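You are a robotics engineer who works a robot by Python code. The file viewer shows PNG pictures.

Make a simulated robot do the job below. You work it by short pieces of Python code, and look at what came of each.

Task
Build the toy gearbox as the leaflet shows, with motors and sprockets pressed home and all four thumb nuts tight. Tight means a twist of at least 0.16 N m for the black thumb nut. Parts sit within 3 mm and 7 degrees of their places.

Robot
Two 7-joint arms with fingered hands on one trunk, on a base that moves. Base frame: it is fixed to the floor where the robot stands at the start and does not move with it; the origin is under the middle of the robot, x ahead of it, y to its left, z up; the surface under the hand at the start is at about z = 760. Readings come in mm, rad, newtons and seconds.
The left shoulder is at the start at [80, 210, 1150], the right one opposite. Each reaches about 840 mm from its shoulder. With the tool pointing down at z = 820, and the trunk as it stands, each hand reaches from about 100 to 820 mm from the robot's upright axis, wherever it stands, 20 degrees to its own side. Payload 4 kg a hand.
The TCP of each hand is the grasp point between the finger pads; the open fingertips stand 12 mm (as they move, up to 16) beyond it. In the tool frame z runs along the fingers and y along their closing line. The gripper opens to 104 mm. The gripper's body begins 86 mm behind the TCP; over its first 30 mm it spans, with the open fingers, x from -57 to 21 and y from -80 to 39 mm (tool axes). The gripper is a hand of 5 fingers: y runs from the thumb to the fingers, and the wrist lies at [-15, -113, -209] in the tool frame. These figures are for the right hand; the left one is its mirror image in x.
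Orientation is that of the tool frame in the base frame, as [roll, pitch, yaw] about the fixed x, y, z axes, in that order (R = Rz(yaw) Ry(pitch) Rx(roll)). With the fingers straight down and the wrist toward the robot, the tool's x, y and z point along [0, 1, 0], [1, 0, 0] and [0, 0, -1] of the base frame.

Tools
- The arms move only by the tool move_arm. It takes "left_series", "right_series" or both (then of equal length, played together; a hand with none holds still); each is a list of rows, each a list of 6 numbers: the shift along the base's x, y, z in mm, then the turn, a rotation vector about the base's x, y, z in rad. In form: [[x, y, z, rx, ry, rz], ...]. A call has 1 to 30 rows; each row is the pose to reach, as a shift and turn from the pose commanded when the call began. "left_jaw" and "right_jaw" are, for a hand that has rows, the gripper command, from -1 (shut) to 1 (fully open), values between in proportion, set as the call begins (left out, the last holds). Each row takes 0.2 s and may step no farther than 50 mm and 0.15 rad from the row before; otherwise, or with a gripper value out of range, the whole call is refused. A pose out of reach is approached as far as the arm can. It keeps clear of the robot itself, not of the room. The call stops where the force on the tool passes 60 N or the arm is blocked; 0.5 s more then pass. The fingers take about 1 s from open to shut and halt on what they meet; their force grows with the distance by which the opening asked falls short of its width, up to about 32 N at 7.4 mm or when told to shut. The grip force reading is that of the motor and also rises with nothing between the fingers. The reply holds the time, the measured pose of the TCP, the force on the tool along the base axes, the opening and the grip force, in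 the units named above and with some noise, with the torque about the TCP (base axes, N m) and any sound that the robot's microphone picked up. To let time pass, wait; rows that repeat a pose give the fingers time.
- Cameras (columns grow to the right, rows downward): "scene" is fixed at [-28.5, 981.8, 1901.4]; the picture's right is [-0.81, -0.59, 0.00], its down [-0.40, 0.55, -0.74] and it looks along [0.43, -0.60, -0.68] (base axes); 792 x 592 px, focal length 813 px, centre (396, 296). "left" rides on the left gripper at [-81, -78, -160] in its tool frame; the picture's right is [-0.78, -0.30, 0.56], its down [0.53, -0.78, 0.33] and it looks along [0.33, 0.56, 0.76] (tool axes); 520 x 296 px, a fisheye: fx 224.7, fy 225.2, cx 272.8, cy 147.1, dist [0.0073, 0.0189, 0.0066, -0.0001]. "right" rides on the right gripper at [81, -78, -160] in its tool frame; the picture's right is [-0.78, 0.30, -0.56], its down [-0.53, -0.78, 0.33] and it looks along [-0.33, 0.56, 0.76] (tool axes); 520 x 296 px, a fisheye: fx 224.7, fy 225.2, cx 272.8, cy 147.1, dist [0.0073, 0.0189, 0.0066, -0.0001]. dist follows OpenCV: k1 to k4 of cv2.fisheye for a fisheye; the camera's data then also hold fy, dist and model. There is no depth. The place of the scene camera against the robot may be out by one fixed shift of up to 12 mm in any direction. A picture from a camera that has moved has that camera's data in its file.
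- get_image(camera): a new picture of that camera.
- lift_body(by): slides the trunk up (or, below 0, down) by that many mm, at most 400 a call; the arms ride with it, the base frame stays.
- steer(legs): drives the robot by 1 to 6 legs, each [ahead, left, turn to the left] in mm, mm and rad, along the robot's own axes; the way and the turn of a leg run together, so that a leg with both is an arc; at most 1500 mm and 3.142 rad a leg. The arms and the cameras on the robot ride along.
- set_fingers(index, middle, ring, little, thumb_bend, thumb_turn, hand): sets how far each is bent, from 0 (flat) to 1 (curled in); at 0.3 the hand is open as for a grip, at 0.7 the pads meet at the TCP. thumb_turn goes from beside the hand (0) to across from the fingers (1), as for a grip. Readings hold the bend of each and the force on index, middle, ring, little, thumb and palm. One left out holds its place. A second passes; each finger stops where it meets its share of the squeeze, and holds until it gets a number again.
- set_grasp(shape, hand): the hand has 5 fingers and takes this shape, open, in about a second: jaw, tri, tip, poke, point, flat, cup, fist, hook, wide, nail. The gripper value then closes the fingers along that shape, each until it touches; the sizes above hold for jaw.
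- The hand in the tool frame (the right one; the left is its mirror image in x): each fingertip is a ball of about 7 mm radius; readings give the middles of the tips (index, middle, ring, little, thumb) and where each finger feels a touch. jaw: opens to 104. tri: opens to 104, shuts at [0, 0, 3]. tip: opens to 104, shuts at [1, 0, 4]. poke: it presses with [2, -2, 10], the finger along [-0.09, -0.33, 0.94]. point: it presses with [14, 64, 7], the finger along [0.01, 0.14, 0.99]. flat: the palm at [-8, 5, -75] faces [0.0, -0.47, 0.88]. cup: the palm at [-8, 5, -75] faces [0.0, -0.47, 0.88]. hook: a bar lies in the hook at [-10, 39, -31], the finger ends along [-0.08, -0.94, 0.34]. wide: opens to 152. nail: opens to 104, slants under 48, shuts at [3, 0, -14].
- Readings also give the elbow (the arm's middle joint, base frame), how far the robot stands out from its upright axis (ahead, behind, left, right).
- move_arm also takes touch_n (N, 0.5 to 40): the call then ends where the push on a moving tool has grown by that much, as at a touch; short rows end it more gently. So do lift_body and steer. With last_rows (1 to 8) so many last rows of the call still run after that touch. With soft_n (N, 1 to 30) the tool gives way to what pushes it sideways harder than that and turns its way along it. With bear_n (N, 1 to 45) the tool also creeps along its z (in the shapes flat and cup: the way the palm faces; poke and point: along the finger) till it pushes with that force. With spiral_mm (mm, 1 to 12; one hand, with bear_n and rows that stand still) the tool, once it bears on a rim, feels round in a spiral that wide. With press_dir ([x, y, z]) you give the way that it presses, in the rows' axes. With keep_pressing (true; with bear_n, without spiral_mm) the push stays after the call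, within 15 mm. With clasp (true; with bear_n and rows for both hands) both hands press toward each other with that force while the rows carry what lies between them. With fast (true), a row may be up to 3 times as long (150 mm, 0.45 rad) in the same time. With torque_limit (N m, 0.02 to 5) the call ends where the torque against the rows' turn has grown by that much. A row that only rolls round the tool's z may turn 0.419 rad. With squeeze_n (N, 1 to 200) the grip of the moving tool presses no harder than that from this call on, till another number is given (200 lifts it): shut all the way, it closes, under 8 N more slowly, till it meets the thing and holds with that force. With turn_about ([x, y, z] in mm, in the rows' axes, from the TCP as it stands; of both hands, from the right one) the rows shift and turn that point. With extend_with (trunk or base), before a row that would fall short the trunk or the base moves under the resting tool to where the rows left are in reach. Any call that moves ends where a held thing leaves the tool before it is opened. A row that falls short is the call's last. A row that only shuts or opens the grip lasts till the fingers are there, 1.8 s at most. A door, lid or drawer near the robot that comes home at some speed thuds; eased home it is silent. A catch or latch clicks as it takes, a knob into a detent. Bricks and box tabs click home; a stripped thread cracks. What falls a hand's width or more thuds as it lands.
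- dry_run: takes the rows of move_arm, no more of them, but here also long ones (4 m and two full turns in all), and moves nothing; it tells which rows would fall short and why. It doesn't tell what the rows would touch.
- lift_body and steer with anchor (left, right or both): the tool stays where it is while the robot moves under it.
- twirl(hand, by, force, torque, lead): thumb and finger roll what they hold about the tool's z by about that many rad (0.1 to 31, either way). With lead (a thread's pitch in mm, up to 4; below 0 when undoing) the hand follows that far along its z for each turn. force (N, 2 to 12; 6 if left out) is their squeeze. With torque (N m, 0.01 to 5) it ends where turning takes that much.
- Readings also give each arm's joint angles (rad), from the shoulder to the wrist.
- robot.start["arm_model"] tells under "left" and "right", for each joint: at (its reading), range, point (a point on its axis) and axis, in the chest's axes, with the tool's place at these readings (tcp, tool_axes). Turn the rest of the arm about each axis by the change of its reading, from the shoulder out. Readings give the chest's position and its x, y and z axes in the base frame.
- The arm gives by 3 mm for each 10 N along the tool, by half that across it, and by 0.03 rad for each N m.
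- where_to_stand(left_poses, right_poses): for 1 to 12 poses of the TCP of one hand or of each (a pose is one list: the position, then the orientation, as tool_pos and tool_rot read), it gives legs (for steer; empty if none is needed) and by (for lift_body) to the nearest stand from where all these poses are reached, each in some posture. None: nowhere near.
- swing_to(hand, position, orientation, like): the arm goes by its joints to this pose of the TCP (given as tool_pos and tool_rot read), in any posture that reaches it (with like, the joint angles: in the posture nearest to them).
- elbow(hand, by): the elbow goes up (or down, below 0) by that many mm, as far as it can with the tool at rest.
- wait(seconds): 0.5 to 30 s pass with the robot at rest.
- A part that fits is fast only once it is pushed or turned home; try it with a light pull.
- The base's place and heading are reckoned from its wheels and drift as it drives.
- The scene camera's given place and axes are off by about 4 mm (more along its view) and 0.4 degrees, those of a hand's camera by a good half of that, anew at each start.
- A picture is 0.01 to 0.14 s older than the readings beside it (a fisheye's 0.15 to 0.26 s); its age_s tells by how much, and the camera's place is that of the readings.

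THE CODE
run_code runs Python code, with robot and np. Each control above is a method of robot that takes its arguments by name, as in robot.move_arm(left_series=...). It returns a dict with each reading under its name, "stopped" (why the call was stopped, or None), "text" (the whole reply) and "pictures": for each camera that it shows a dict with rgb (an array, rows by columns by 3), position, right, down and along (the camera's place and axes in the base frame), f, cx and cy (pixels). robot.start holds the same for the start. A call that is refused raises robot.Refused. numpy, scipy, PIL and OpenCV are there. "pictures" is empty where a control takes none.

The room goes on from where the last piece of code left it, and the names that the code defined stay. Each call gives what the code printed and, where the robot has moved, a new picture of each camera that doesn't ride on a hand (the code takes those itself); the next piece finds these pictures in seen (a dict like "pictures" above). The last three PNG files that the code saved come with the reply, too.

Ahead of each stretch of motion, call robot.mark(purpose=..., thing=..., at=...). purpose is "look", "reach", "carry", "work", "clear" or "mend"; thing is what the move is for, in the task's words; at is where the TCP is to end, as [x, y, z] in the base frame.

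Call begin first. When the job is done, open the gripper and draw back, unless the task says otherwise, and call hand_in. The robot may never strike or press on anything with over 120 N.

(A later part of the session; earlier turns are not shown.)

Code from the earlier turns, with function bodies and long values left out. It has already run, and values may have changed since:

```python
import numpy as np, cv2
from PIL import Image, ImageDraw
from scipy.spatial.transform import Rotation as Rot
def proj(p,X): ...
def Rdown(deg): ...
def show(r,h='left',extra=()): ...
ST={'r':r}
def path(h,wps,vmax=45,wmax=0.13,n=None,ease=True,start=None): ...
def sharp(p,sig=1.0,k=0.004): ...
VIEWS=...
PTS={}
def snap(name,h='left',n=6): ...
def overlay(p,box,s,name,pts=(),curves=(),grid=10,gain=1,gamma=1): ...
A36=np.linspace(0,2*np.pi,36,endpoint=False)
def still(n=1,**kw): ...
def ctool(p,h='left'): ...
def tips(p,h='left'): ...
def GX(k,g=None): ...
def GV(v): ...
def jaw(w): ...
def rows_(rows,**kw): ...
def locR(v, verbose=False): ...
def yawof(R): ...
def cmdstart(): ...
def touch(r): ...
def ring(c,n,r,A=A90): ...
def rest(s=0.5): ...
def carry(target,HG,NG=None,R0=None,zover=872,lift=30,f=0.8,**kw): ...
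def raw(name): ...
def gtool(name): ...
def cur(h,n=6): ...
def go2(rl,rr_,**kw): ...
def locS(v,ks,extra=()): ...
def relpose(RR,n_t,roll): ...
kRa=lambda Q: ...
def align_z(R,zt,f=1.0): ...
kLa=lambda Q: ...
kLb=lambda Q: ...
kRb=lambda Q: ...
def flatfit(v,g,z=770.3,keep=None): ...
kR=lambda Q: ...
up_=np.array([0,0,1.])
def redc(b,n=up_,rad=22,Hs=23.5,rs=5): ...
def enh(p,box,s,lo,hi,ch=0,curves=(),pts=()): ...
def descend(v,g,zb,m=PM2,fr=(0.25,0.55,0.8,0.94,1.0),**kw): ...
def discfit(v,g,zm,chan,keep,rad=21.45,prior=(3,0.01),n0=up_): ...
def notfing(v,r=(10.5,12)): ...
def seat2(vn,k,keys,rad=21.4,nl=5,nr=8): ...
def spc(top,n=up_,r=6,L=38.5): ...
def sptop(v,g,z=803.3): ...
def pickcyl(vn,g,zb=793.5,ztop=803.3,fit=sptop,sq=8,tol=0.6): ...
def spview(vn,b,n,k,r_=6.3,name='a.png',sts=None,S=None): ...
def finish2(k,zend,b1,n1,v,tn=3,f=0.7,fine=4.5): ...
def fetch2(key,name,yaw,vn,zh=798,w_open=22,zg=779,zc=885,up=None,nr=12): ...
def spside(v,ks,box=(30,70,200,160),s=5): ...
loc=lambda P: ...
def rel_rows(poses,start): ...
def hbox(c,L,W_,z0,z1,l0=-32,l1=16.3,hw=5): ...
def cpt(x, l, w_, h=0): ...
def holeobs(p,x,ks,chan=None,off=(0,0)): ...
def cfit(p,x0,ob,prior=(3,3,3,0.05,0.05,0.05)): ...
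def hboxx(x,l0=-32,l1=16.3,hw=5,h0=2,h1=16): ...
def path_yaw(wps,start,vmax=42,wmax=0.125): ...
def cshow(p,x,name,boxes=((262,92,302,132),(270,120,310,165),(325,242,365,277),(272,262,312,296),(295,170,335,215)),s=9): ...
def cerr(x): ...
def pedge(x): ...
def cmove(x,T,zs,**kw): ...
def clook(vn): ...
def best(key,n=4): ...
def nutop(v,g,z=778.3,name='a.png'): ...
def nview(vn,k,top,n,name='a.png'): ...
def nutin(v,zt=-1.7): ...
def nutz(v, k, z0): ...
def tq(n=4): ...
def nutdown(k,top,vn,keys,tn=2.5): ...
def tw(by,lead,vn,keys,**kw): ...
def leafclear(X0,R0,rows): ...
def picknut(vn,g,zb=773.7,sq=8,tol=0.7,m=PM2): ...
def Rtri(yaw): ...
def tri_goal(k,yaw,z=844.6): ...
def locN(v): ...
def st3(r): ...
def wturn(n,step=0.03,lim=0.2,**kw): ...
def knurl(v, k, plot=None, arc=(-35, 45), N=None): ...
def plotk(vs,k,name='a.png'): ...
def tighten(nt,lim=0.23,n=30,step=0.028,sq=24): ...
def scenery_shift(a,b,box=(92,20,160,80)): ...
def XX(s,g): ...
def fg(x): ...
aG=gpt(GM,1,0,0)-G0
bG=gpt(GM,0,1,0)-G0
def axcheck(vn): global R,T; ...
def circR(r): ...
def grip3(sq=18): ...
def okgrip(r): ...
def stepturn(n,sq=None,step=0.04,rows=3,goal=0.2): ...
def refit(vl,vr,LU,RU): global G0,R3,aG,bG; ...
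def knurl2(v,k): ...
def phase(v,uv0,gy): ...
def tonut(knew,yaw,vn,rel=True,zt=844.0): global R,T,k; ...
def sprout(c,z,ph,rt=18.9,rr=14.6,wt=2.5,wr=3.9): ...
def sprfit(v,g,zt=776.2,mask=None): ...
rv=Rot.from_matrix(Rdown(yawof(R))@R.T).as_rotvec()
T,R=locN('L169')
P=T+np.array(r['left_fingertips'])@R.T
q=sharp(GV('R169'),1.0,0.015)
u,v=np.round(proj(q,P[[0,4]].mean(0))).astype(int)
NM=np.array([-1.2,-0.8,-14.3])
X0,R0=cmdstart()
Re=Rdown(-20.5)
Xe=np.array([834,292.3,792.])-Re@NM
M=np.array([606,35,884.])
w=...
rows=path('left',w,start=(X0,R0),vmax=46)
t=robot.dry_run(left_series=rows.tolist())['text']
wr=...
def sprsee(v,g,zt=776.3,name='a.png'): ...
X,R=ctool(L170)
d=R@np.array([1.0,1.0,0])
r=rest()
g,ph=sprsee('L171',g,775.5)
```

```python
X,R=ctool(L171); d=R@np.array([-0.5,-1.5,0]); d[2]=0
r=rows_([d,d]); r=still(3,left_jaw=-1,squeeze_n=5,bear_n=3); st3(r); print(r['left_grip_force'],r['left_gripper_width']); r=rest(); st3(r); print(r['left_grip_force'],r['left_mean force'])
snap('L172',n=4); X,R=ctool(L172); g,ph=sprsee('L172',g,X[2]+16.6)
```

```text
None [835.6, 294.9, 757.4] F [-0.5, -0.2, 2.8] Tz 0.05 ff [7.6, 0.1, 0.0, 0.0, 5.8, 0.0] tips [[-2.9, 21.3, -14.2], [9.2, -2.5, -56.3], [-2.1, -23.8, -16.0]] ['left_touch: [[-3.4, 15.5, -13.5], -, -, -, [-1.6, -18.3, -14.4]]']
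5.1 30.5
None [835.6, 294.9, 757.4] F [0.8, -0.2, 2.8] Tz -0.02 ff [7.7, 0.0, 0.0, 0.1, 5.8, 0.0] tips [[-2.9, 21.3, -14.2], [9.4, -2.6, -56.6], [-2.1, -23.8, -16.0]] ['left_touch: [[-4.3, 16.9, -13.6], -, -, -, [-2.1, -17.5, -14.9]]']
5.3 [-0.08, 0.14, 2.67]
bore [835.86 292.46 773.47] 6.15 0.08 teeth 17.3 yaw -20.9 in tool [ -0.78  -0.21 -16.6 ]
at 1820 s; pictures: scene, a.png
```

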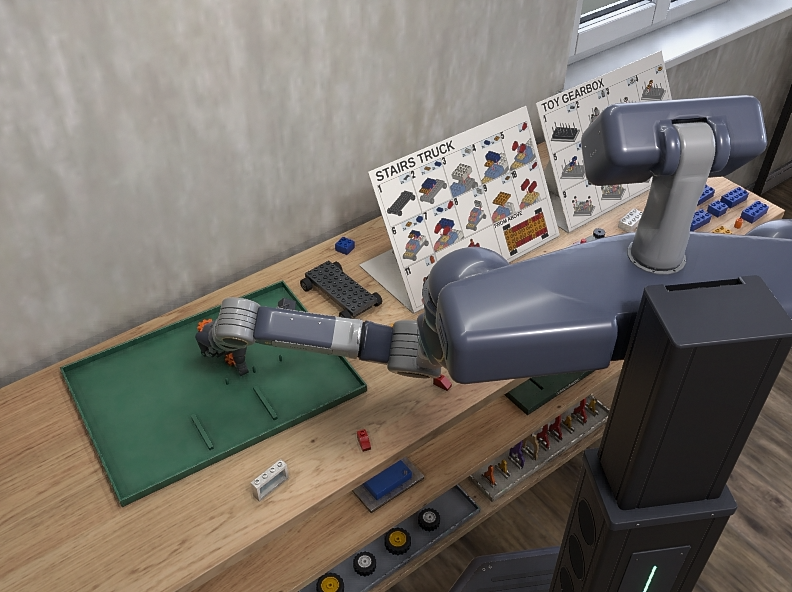

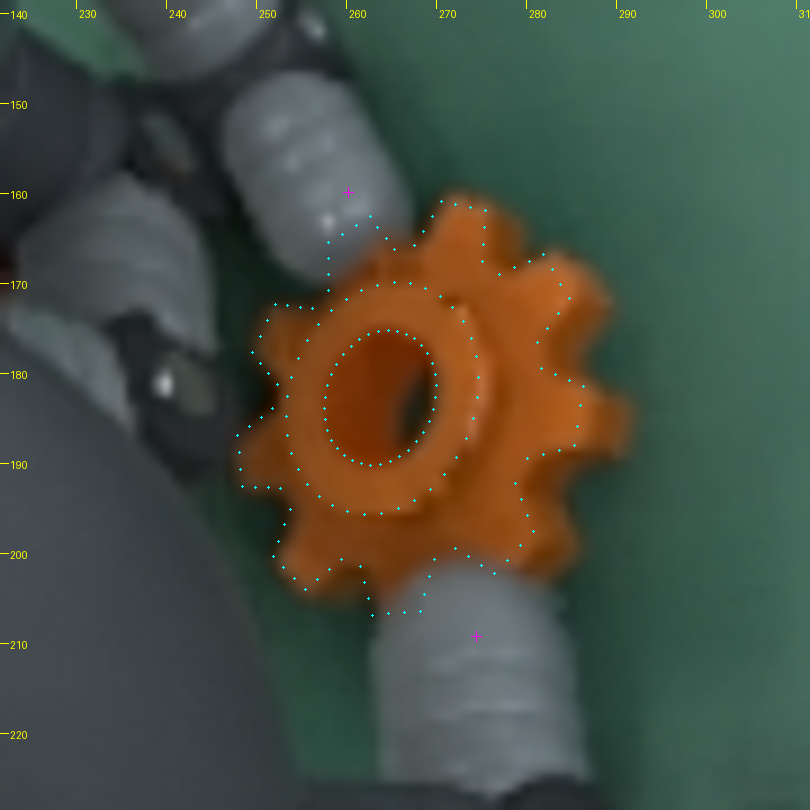

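```python
robot.mark(purpose='carry',thing='sprocket',at=[423,-335,836])
r=rows_([[0,0,3],[0,0,9]]); st3(r); snap('L173',n=3); r=rest(1.0); st3(r); snap('L174',n=3)
for v in ('L172','L173','L174'):
    X,R=ctool(VIEWS[v][0]); g=X+R@np.array([-1.2,-0.6,-17.4]); sprsee(v,g,g[2],name='a.png' if v=='L174' else None)
```

```text
None [834.7, 295.6, 763.7] F [0.2, 1.4, 0.4] Tz 0.01 ff [5.5, 0.0, 0.0, 0.1, 5.5, 0.0] tips [[-2.5, 21.4, -13.5], [9.4, -2.6, -56.6], [-1.8, -22.6, -15.1]] ['left_touch: [[-2.4, 16.7, -13.1], -, -, -, [-1.7, -18.0, -13.5]]']
None [835.0, 295.7, 763.9] F [0.6, 0.3, -0.7] Tz 0.01 ff [6.2, 0.1, 0.0, 0.0, 6.0, 0.0] tips [[-2.5, 21.4, -13.5], [9.4, -2.6, -56.6], [-1.8, -22.6, -15.1]] ['left_touch: [[-2.3, 16.7, -13.3], -, -, -, [-2.7, -17.2, -15.3]]']
bore [835.28 292.2  774.27] 6.11 0.08 teeth 17.3 yaw -20.9 in tool [ -1.23  -0.65 -17.4 ]
bore [834.67 293.75 781.55] 6.02 0.09 teeth 18.1 yaw -20.9 in tool [ -1.73  -0.57 -17.4 ]
bore [834.64 293.67 781.44] 6.03 0.1 teeth 18.1 yaw -20.9 in tool [ -1.78  -0.58 -17.4 ]
at 1824 s; pictures: scene, a.png
```

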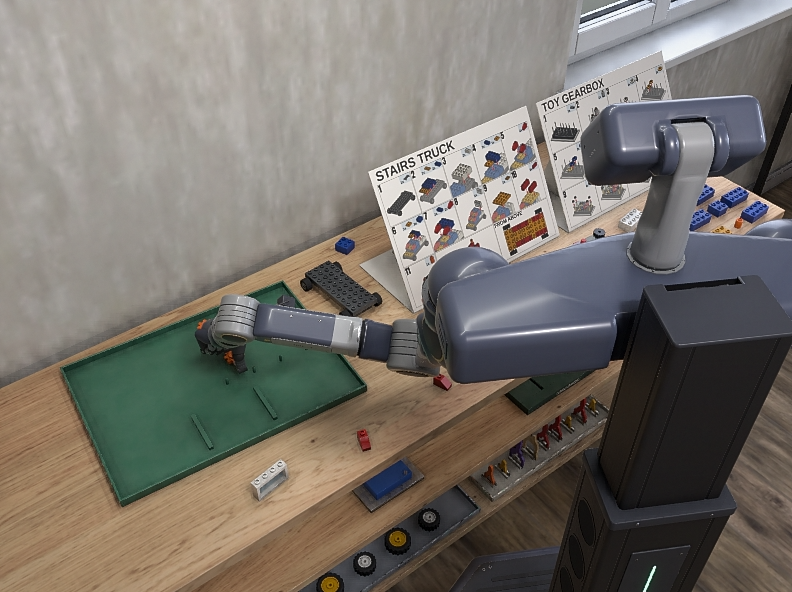

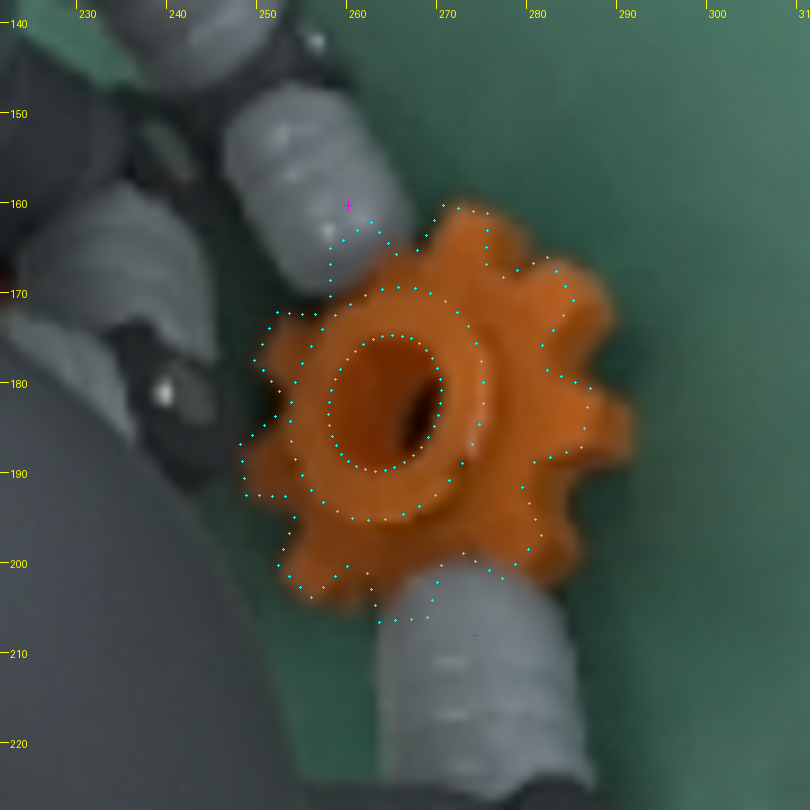

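```python
k='pinrF'; ZS=843.6; HG=np.array([-1.5,-0.4,-6.3]); tgt=np.r_[GX(k)[:2],ZS+5]
r=carry(tgt,HG,R0=Rdown(-30),zover=860,lift=26,zc=872,ym=-26,pre=(4,12)); print(touch(r),r['left_joint angles'])
snap('L175',n=5); snap('R175','right',10); locR('R175'); T,R=locN('L175'); print(T)
def sprpose(vn,zt=-16.9,name='a.png'):
    X,R0_=ctool(VIEWS['L'+vn][0]); g=X+R0_@np.array([-1.5,-0.4,zt]); c,ph=sprsee('L'+vn,g,g[2],name=None); gt=R0_.T@(c-X); top=T+R@gt; ims=[]
    for p,s,h in ((GV('L'+vn),9,40),(sharp(GV('R'+vn),1.0,0.015),12,30)):
        u,v=np.round(proj(p,top-[0,0,7])).astype(int); S0=np.r_[GX(k)[:2],ZS]
        ims.append(overlay(p,(u-h,v-h,u+h,v+h),s,None,curves=[ring(top,up_,10.3,A36),sprout(top,top[2]-3.2,ph,rt=18.5),sprout(top,top[2]-9.2,ph,rt=18.5)[[i for i in range(90) if i%10 in (3,6)]],ring(S0,up_,5,A36[::2])],pts=[top,S0,S0-[0,0,12.3]],gamma=0.8))
    im=Image.new('RGB',(1440,720)); im.paste(ims[0],(0,0)); im.paste(ims[1],(720,0)); im.save(name); print('top-shaft',(top-np.r_[GX(k)[:2],ZS]).round(2)); return top,ph
top,ph=sprpose('175')
```

```text
stopped: None t 1836.1
  tool_pos [424.3, -334.1, 843.5];  tool_rot [3.14, 0.001, 1.051];  force [0.4, 0.3, -0.2];  wrist_torque [-0.02, 0.0, 0.03];  gripper_width 28.8;  grip_force 4.9;  finger forces [5.1, 0.0, 0.1, 0.1, 4.6, 0.0];  elbow [282.1, 31.8, 1004.1];  fingertips [[-1.8, 19.4, -13.3], [9.4, -2.6, -56.6], [24.9, -5.2, -64.1], [36.3, -5.8, -68.6], [-1.8, -23.8, -13.1]];
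['left_touch: [[-1.9, 15.9, -13.5], -, -, -, [-2.2, -17.9, -12.3]]'] [-0.939, 1.154, 0.565, 0.609, -1.031, -1.278, 0.955]
L175 delta [ 0.1   0.57 -0.24] {'scrNR': [0.0, 0.0]}
[ 424.436 -334.046  844.355]
bore [ 422.72 -335.33  861.35] 6.09 0.12 teeth 8.5 yaw -29.9 in tool [ -1.88  -1.47 -16.9 ]
top-shaft [-0.89  0.25 17.66]
at 1841 s; pictures: scene, a.png
```

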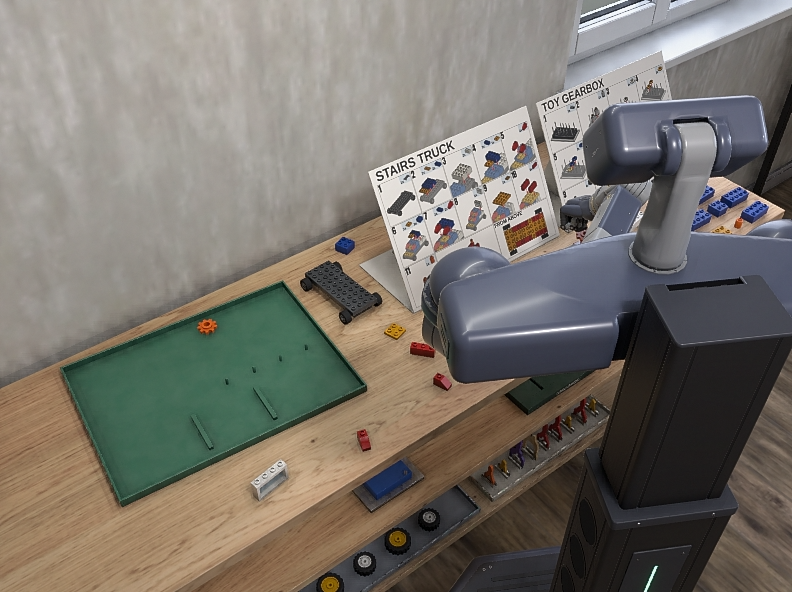

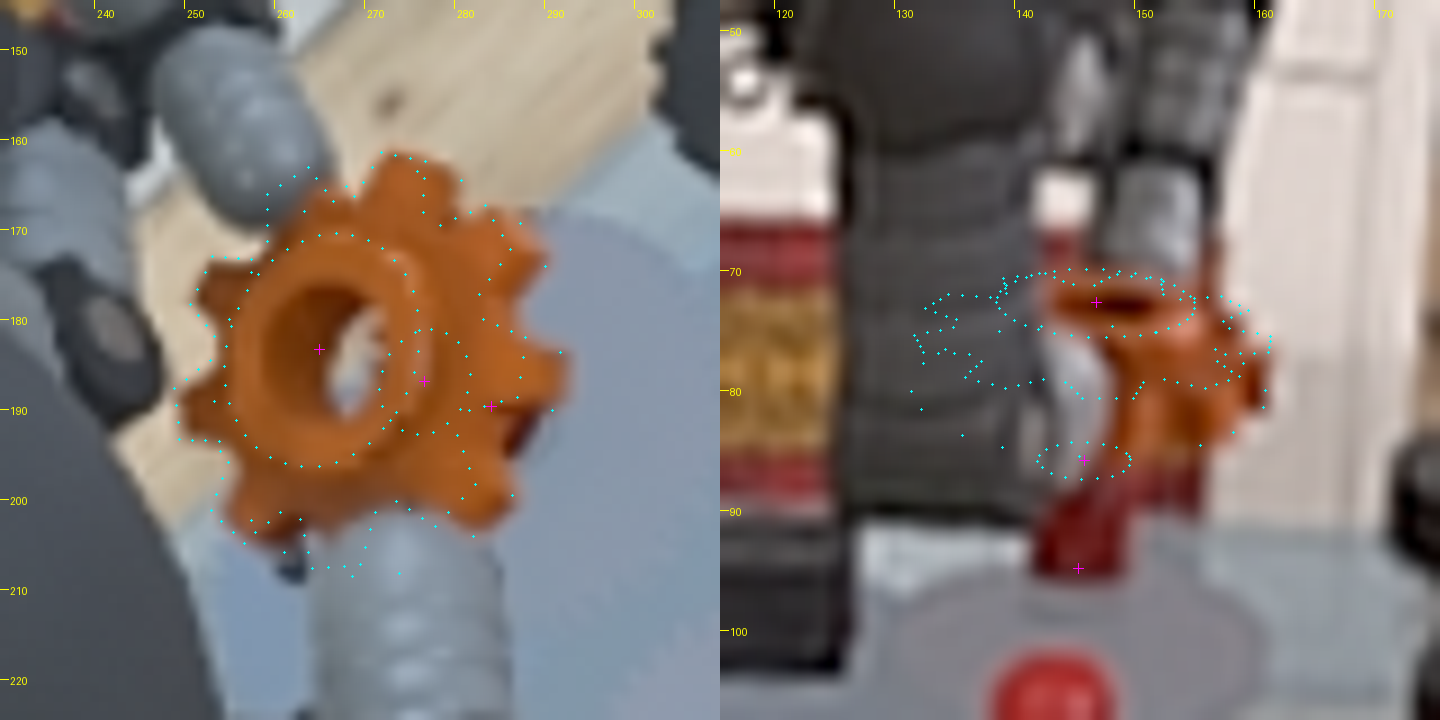

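```python
from scipy.optimize import minimize
from scipy.ndimage import gaussian_filter
def spr_poly(dm):
    P=[]
    for i in range(9):
        a=i*2*np.pi/9; u=np.array([np.cos(a),np.sin(a)]); w=np.array([-u[1],u[0]])
        P+=[dm['rr']*u-dm['wr']*w,dm['rt']*u-dm['wt']*w,dm['rt']*u+dm['wt']*w,dm['rr']*u+dm['wr']*w]
    return np.array(P)
def spr_mask(p,top,Q,dm,box,S=6):
    W_,H_=(box[2]-box[0])*S,(box[3]-box[1])*S; im=np.zeros((H_,W_),np.uint8)
    pr=lambda P2,z:np.round(((proj(p,top+np.c_[P2,np.full(len(P2),-z)]@Q.T)-box[:2]+.5)*S-.5)*16).astype(np.int32)
    P2=spr_poly(dm); A,B=pr(P2,dm['h1']),pr(P2,dm['h2']); f=lambda im,x:cv2.fillPoly(im,[x],1,shift=4)
    f(im,A); f(im,B)
    for i in range(len(A)): f(im,np.array([A[i],A[i-1],B[i-1],B[i]]))
    C=np.c_[np.cos(A36),np.sin(A36)]; f(im,cv2.convexHull(np.vstack([pr(C*10.2,0),pr(C*10.2,dm['H'])]))[:,0])
    h1=np.zeros_like(im); h2=h1.copy(); f(h1,pr(C*dm['rb'],0)); f(h2,pr(C*dm['rb'],dm['H'])); im[(h1&h2)>0]=0
    return gaussian_filter(cv2.resize(im.astype(np.float32),(box[2]-box[0],box[3]-box[1]),interpolation=cv2.INTER_AREA),0.55)
def spr_obs(v,g):
    p=raw(v); u,w=np.round(proj(p,g-[0,0,5])).astype(int); box=np.array([u-30,w-30,u+30,w+30]); a=p['rgb'][box[1]:box[3],box[0]:box[2]]
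    o=(a[...,0]-a[...,2])/(a.sum(-1)+20); M=np.clip((o-0.1)/0.32,0,1)
    vv,uu=np.mgrid[box[1]:box[3],box[0]:box[2]]; X,R_=ctool(VIEWS[v][0]); F=np.array(VIEWS[v][0]['r']['left_fingertips']); Wt=np.ones_like(M)
    for i,rad,dr in ((0,10.5,[0,1,-0.4]),(4,13.5,[0,-1,-0.3])):
        for s in (0,7,14):
            c=proj(p,X+R_@(F[i]+s*np.array(dr))); Wt[np.hypot(uu-c[0],vv-c[1])<rad]=0
    Wt[(uu<252)&(vv>172)]=0; Wt[(a[...,0]>1.9*a[...,1])&(a[...,1]<1.25*a[...,2])]=0
    return p,box,M,Wt
DM=dict(rr=14.0,wr=3.9,rt=18.4,wt=2.5,h1=3.2,h2=9.2,H=10.4,rb=6.05)
def Qof(ph,tx,ty,R_): return Rot.from_rotvec(R_@[tx,ty,0]).as_matrix()@Rot.from_rotvec([0,0,ph]).as_matrix()
p,box,M,Wt=spr_obs('L171',np.array([835.3,291.8,775.3])); c,_,_,ph0=sprfit('L171',np.array([835.3,291.8,775.3]),775.3); ks=['rr','wr','rt','wt','h2','H']
def f0(x):
    dm=dict(DM); dm.update(zip(ks,x[:6])); return ((spr_mask(p,c,Qof(ph0+x[6],0,0,np.eye(3)),dm,box)-M)*Wt).ravel()
def lsq(f,x0,st,it=12):
    x=np.array(x0,float); st=np.array(st)
    for _ in range(it):
        r0=f(x); J=np.array([(f(x+e)-f(x-e))/2 for e in np.diag(st)]).T; dx=np.linalg.lstsq(J,-r0,rcond=None)[0]; x+=np.clip(dx,-4,4)*st*0.8
    return x,np.sqrt((f(x)**2).sum())
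x,e=lsq(f0,[DM[s] for s in ks]+[0],[0.2]*6+[0.01]); DM.update(zip(ks,x[:6])); print(DM,x[6],e)
def sprtilt(v,zt=-16.9,name='b.png'):
    X,R_=ctool(VIEWS[v][0]); g=X+R_@np.array([-1.5,-0.6,zt]); c,_,_,ph=sprfit(v,g,g[2]); p,box,M,Wt=spr_obs(v,c); uv=proj(p,c)
    def f(x): t=c+R_@x[:3]; return np.r_[((spr_mask(p,t,Qof(ph+x[5],x[3],x[4],R_),DM,box)-M)*Wt).ravel(),(proj(p,t)-uv)*3,x[2]*2]
    x,e=lsq(f,np.zeros(6),[0.2,0.2,0.3,0.015,0.015,0.01]); Q=Qof(ph+x[5],x[3],x[4],R_); t=c+R_@x[:3]
    print(v,'top in tool',(R_.T@(t-X)).round(2),'tilt about tool x,y deg',np.degrees(x[3:5]).round(1),'e',round(e,2))
    if name: m=spr_mask(p,t,Q,DM,box); Image.fromarray((np.dstack([M,m,1-Wt*0.999])*255).astype(np.uint8)).resize((600,600),Image.BICUBIC).save(name)
    return R_.T@(t-X),R_.T@Q[:,2]
sprtilt('L171',-17,None); sprtilt('L174',name=None); gt,nt_=sprtilt('L175')
```

```text
{'rr': np.float64(14.58280208945274), 'wr': np.float64(3.2016384416818613), 'rt': np.float64(18.489626273140317), 'wt': np.float64(2.31193435460329), 'h1': 3.2, 'h2': np.float64(9.793227343112228), 'H': np.float64(12.690506075620652), 'rb': 6.05} -0.008362291577272118 3.7630146
L171 top in tool [ -1.75  -2.39 -17.07] tilt about tool x,y deg [ 1.1 -1.4] e 3.49
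L174 top in tool [ -1.55  -0.18 -16.93] tilt about tool x,y deg [ 4.1 -0.8] e 3.6
L175 top in tool [ -1.59  -1.52 -16.39] tilt about tool x,y deg [-5.6 -1.7] e 6.97
at 1841 s; pictures: b.png
```

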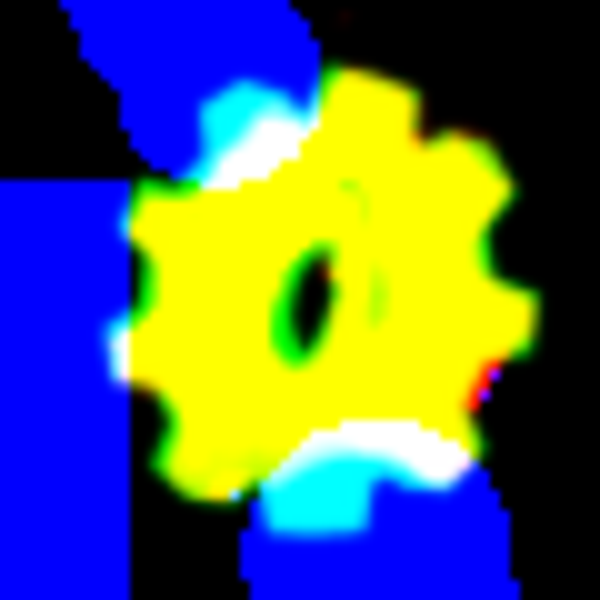

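```python
T,R=gtool('L175'); top=T+R@gt; n_=R@nt_; n_=(n_+up_)/2; n_/=np.linalg.norm(n_); bot=top-11.3*n_; off=bot-np.r_[GX(k)[:2],ZS]; print(n_.round(3),off.round(2))
d=-off[:2]; zs=[0.3,1.2,3,4.5]+list(np.arange(5.6,off[2]+8.5,1.2))
r=rows_([[d[0],d[1],-z] for z in zs],touch_n=2); print(r['stopped']); r=rest(); st3(r); print(r['left_mean force'])
snap('L176',n=4); snap('R176','right',8); locR('R176'); T,R=locN('L176'); print(T); top,ph=sprpose('176')
```

```text
[-0.035  0.037  0.999] [-0.39  0.12  5.86]
None
None [425.0, -336.2, 830.2] F [1.2, 1.6, 0.8] Tz 0.0 ff [5.7, 0.1, 0.1, 0.0, 5.5, 0.0] tips [[-2.6, 20.8, -13.4], [9.4, -2.6, -56.6], [-1.6, -23.1, -14.9]] ['left_touch: [[-1.8, 16.3, -13.5], -, -, -, [-1.8, -18.2, -13.5]]']
[1.09, 1.52, 0.52]
L176 delta [ 0.4  -0.31 -0.12] {'scrNR': [0.0, -0.0]}
[ 424.141 -335.8    828.867]
bore [ 422.44 -336.35  845.82] 6.21 0.15 teeth 6.7 yaw -30.0 in tool [ -1.97  -1.11 -16.9 ]
top-shaft [-0.91 -1.75  2.17]
at 1850 s; pictures: scene, a.png
```

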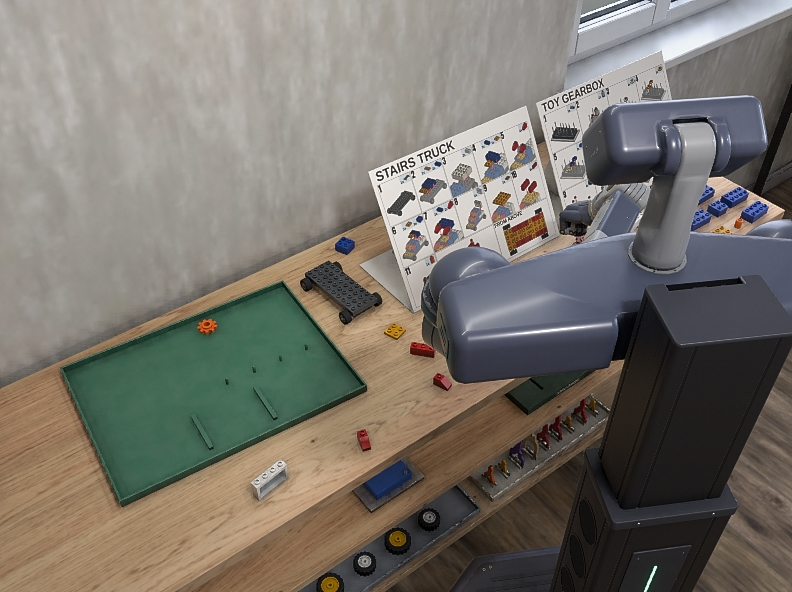

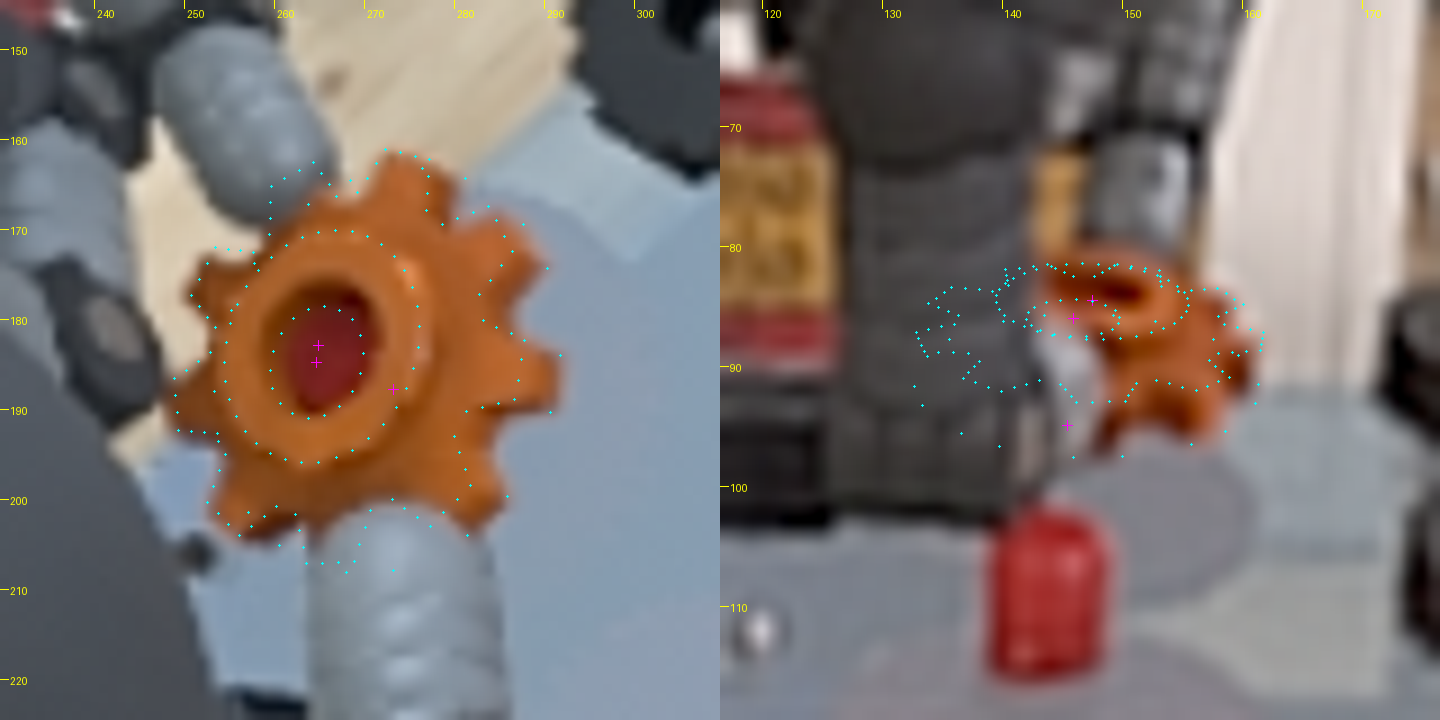

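```python
robot.mark(purpose='work',thing='sprocket',at=[425,-333,838])
r=rows_([[0.3,0.5,0],[0.5,0.9,0.5],[0.6,1.1,5],[0.8,1.5,12],[0.8,1.5,17]],left_jaw=jaw(41)); st3(r)
r=still(2,left_jaw=jaw(8)); r=rest(); st3(r); print(r['left_gripper_width'])
snap('L177',n=5); snap('R177','right',10); locR('R177'); T,R=locN('L177'); print(T)
def pview(vn,zt,name='a.png'):
    P=T+np.array(VIEWS['L'+vn][0]['r']['left_fingertips'])@R.T; top=np.r_[GX(k)[:2],zt]; ims=[]
    for p,s,h in ((GV('L'+vn),9,40),(sharp(GV('R'+vn),1.0,0.015),12,30)):
        u,v=np.round(proj(p,top)).astype(int)
        ims.append(overlay(p,(u-h,v-h,u+h,v+h),s,None,curves=[ring(top,up_,10.2,A36),ring(top-[0,0,9.2],up_,18.5,A36)],pts=[top]+list(P[[0,4]]),gamma=0.8))
    im=Image.new('RGB',(1440,720)); im.paste(ims[0],(0,0)); im.paste(ims[1],(720,0)); im.save(name); print('pinch middle - shaft',(P[[0,4]].mean(0)-top).round(2)); return P[[0,4]].mean(0)-top
e=pview('177',846)
```

```text
None [425.9, -334.0, 847.2] F [-0.1, 0.4, 0.0] Tz 0.0 ff [0.1, 0.0, 0.0, 0.0, 0.1, 0.1] tips [[-1.6, 27.1, -14.6], [8.6, -3.4, -47.1], [-0.8, -27.6, -14.9]] []
None [426.2, -333.9, 846.9] F [0.2, -0.2, -0.1] Tz 0.0 ff [0.1, 0.0, 0.0, 0.0, 0.0, 0.0] tips [[-3.8, 12.1, -14.4], [8.6, -3.4, -47.1], [-3.2, -12.3, -15.3]] []
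8.9
L177 delta [-0.22 -0.1   0.18] {'scrNR': [-0.0, -0.0]}
[ 425.233 -333.486  845.851]
pinch middle - shaft [ 0.22 -1.38 14.69]
at 1860 s; pictures: scene, a.png
```

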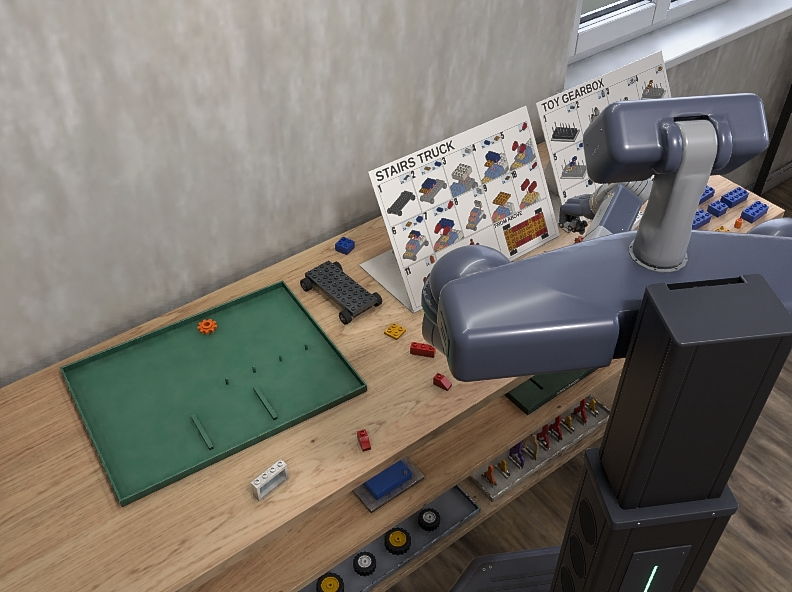

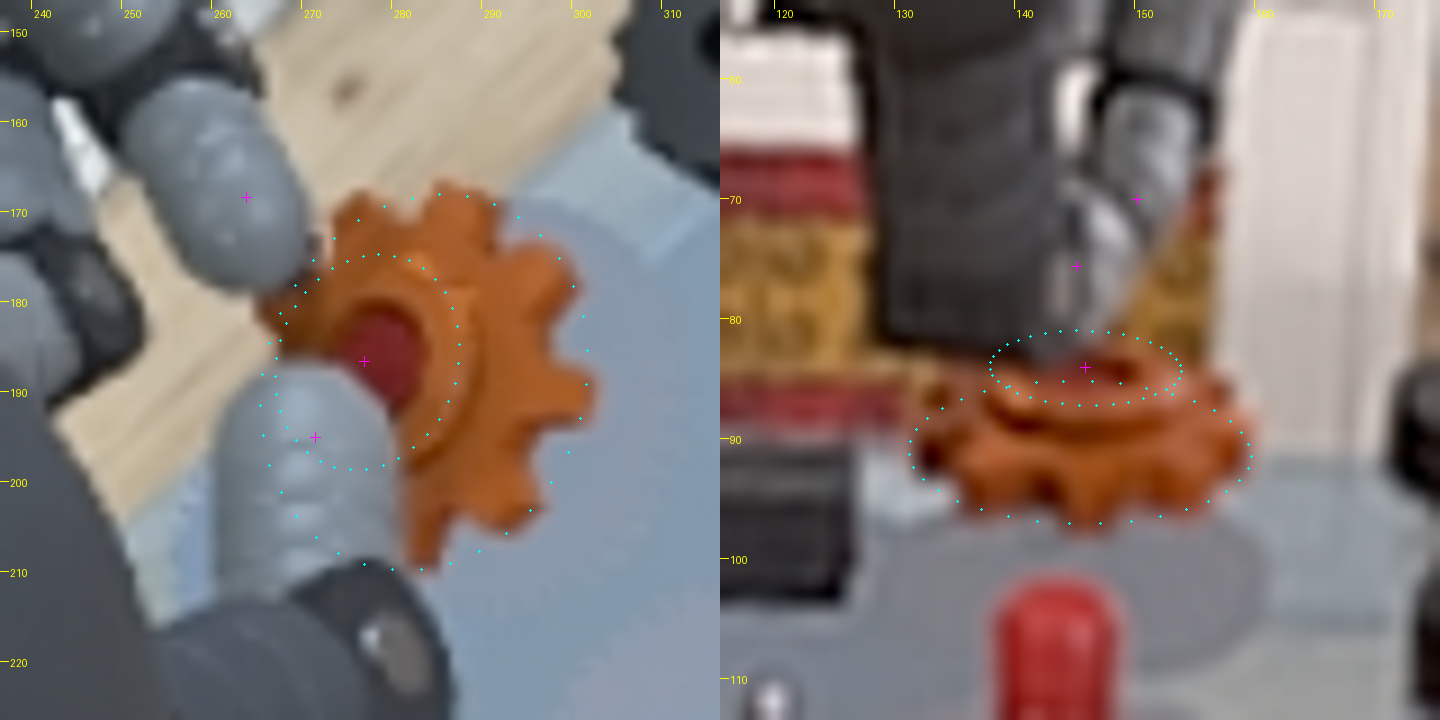

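```python
r=rows_([[-0.3,0.7,-z] for z in (2,4.3,5.7,6.9,8.1,9.3,10.5)],touch_n=3); st3(r); z1=r['left_tool_pos'][2]
r=still(8,bear_n=18); show(r,extra=('fingertips',)); print(touch(r)); print('sank',z1-r['left_tool_pos'][2])
```

```text
stopped in row 7 (left hand): the force on the tool changed by as much as was asked; the commanded pose now lies on the row's line, as far along as the tool got [426.2, -333.1, 838.9] F [-0.2, -1.3, 1.6] Tz 0.01 ff [1.5, 0.0, 0.1, 0.0, 0.0, 0.0] tips [[-2.4, 11.3, -14.1], [8.6, -3.4, -47.1], [-1.8, -12.0, -15.6]] ['left_touch: [[-7.0, 8.0, -7.7], -, -, -, -]']
stopped: None t 1866.9
  tool_pos [426.1, -335.6, 835.6];  tool_rot [3.127, 0.006, 1.05];  force [-1.2, 2.1, 17.0];  wrist_torque [-0.09, 0.01, 0.03];  gripper_width 8.5;  grip_force 3.8;  finger forces [8.5, 0.0, 0.0, 0.1, 8.7, 0.1];  elbow [283.0, 34.0, 1005.9];  fingertips [[-4.3, 8.2, -17.1], [8.2, -2.7, -57.4], [25.6, -6.9, -63.9], [35.8, -5.6, -69.9], [-2.8, -9.2, -19.3]];
  >> left joints allow a turn about the tool's z of: [1.745, -0.349]
['left_touch: [[-7.0, 8.7, -9.4], -, -, -, [-0.7, -9.2, -11.5]]']
sank 3.2999999999999545
at 1867 s; pictures: scene
```

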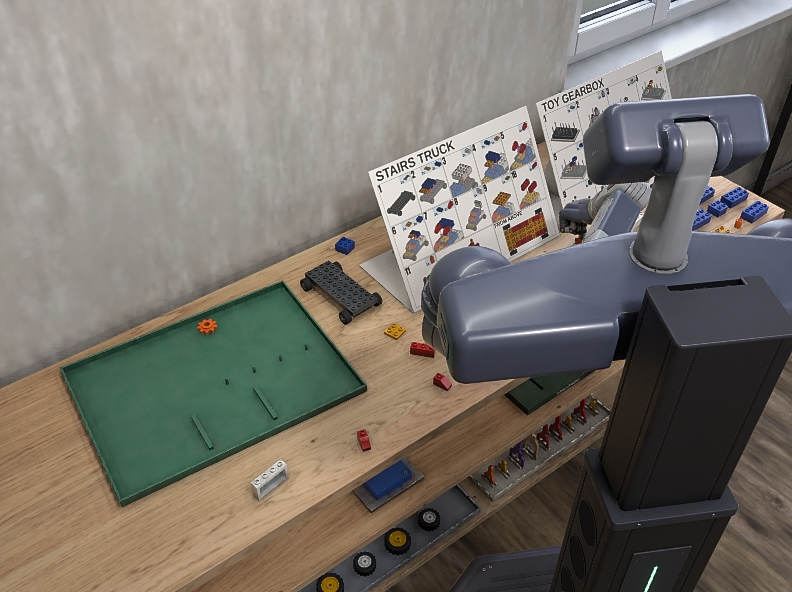

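```python
snap('R178','right',10); locR('R178',True)
def sview(vs,k,zs,name='b.png',s=14,h=22):
    ims=[]
    for v,zt in zip(vs,zs):
        p=sharp(GV(v),1.0,0.015); top=np.r_[GX(k)[:2],zt]; u,w=np.round(proj(p,np.r_[top[:2],841])).astype(int)
        ims.append(overlay(p,(u-h,w-h,u+h,w+h),s,None,curves=[ring(top-[0,0,9.2],up_,18.5,A36)],pts=[top],gamma=0.8,grid=5))
    im=Image.new('RGB',(sum(i.width for i in ims),ims[0].height)); x=0
    for i in ims: im.paste(i,(x,0)); x+=i.width
    im.save(name)
sview(['R177','R178'],k,[845.3,845.3])
r=rest(); print(r['left_mean force'])
```

```text
R178 [0.5   0.125] [0.125 0.25 ]
[-0.68, 1.81, 17.39]
at 1873 s; pictures: scene, b.png
```

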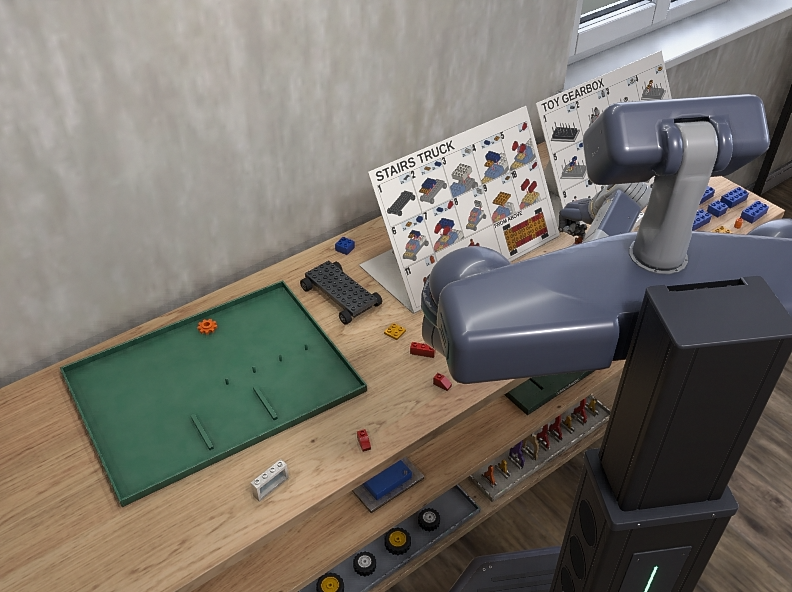

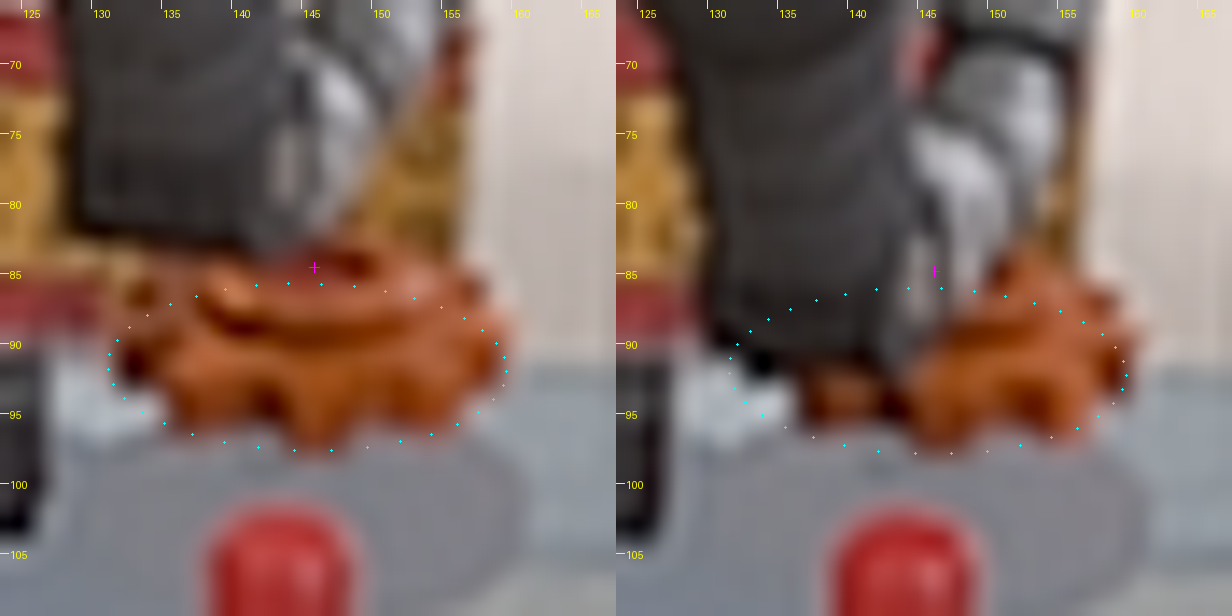

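```python
import inspect, time
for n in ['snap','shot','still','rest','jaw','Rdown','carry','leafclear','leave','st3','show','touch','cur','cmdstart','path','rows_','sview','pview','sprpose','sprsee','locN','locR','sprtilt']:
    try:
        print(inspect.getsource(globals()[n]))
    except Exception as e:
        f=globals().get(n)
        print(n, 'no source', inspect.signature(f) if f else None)
```

```text
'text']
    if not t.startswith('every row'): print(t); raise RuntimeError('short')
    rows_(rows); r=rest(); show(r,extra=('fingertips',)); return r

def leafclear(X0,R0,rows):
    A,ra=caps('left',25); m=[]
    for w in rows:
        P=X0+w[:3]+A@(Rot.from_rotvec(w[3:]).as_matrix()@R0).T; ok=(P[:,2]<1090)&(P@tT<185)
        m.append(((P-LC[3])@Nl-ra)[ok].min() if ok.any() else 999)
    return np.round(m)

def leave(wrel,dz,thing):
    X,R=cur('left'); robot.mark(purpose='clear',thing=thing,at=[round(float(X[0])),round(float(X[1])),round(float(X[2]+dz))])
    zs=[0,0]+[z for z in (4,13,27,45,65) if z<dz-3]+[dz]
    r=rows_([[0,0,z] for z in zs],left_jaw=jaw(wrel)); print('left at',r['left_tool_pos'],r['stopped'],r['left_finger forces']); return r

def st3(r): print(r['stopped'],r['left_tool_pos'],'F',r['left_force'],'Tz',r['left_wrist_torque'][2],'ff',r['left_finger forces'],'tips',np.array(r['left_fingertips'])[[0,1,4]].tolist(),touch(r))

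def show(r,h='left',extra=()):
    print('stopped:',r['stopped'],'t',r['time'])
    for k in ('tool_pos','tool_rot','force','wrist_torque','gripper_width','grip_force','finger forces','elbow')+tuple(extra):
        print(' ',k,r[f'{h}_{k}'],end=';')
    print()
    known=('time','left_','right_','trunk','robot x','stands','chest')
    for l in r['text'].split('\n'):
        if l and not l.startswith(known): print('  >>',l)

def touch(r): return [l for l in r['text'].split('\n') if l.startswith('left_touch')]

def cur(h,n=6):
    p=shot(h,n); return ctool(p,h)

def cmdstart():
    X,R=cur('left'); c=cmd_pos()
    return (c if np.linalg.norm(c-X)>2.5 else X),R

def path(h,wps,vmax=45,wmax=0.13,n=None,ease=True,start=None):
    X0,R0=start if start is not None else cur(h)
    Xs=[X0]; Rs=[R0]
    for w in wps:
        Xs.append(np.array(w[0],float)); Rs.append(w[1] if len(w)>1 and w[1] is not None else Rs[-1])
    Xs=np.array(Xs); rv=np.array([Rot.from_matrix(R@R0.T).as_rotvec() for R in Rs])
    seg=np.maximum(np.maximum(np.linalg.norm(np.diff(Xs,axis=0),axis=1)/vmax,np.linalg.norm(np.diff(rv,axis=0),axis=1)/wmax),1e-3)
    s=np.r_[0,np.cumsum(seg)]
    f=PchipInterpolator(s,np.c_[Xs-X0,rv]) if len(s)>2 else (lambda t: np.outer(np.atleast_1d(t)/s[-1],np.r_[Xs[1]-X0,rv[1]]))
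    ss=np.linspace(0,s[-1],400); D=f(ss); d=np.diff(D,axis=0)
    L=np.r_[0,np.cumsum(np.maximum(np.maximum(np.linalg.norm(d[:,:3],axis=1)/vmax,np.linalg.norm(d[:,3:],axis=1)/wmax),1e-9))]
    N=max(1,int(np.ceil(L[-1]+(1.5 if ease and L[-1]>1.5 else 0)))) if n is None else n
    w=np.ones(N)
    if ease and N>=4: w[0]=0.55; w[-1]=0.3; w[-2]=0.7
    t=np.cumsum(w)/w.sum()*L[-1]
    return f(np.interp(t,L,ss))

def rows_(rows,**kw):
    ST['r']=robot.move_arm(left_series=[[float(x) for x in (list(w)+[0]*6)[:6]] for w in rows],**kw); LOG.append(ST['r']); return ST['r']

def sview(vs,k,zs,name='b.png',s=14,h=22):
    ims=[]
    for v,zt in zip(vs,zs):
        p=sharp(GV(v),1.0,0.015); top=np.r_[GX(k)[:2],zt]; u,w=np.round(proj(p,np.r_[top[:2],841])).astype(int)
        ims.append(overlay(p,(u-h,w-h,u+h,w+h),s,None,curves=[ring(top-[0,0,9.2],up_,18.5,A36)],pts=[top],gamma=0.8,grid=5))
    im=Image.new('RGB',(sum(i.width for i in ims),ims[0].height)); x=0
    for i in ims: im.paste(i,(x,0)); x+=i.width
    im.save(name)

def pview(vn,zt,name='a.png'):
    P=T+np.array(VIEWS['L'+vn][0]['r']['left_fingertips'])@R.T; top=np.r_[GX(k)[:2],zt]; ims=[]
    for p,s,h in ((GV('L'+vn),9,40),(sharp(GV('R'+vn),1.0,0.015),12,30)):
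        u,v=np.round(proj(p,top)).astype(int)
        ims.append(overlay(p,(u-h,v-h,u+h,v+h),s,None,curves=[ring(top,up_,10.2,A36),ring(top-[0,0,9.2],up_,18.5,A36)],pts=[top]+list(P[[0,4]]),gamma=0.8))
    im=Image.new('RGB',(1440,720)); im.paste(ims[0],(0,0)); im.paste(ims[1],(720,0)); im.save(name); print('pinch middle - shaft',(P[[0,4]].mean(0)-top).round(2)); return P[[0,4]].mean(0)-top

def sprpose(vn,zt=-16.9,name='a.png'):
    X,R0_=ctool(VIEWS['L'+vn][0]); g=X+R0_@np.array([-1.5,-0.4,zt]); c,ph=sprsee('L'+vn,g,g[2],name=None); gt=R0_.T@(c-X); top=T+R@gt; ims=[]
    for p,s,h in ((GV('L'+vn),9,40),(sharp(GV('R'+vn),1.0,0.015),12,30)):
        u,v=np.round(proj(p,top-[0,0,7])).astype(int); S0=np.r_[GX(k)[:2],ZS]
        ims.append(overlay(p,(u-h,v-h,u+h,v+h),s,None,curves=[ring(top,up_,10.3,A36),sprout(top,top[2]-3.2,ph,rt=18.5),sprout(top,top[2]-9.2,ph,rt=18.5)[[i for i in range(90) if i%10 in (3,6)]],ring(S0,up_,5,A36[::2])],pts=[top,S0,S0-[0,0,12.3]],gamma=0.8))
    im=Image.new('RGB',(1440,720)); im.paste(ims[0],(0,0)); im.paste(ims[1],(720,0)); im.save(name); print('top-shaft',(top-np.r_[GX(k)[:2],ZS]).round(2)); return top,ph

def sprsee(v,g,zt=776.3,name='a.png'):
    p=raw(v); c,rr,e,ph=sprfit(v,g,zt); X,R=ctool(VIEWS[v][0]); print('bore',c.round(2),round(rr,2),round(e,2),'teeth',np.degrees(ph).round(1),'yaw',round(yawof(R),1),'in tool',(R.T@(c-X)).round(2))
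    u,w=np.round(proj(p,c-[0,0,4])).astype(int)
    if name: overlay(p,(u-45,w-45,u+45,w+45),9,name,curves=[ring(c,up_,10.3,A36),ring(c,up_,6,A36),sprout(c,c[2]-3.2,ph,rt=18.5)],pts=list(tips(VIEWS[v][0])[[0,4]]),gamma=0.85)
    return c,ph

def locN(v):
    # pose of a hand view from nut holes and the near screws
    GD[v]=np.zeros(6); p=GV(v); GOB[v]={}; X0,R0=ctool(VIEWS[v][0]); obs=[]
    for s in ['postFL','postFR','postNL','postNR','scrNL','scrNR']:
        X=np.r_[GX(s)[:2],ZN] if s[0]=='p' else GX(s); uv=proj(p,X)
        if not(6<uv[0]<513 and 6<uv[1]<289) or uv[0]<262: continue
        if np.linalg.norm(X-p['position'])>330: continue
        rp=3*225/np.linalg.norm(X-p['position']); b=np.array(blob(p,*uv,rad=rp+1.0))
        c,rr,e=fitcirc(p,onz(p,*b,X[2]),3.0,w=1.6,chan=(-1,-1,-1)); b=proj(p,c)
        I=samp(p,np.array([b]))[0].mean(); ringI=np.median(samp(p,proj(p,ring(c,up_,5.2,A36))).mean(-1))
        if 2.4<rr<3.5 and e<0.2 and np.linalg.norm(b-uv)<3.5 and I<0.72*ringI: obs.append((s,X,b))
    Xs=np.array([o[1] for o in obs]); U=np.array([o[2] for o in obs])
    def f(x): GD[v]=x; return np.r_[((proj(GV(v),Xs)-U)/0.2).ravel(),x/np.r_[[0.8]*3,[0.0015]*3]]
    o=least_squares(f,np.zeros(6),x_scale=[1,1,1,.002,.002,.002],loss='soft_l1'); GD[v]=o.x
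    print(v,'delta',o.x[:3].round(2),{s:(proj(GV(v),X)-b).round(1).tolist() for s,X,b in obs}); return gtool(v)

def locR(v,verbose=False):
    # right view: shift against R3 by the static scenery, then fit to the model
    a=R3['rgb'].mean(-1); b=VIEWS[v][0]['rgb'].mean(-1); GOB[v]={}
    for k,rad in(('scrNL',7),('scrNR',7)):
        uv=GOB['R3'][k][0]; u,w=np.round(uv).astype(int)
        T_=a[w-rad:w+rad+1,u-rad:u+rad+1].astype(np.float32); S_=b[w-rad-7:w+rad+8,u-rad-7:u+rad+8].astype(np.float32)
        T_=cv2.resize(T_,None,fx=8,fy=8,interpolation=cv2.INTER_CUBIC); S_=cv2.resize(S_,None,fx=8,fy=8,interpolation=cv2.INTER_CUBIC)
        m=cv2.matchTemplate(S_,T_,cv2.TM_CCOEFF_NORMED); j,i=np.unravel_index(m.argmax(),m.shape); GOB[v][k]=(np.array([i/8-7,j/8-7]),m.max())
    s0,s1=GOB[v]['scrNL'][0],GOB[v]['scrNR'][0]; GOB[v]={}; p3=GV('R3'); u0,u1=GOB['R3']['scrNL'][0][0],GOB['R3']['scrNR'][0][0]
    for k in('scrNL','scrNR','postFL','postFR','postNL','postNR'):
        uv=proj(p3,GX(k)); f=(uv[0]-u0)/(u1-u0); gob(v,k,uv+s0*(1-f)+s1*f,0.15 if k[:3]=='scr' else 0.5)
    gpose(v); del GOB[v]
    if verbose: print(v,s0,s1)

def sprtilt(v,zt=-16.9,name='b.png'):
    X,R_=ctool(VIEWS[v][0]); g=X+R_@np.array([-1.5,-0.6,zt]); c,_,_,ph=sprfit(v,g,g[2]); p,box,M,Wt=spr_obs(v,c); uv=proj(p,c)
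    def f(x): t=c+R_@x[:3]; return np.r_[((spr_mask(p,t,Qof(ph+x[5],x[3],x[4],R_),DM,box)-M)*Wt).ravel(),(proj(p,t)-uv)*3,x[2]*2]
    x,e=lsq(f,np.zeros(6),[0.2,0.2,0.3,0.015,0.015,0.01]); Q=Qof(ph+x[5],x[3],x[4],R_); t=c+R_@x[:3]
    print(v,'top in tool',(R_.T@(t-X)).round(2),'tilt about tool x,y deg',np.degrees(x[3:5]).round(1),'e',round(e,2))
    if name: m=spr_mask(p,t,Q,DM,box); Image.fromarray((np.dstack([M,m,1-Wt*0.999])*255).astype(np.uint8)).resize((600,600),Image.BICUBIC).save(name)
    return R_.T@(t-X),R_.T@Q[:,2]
at 1873 s; pictures: none, as the robot has not moved
```

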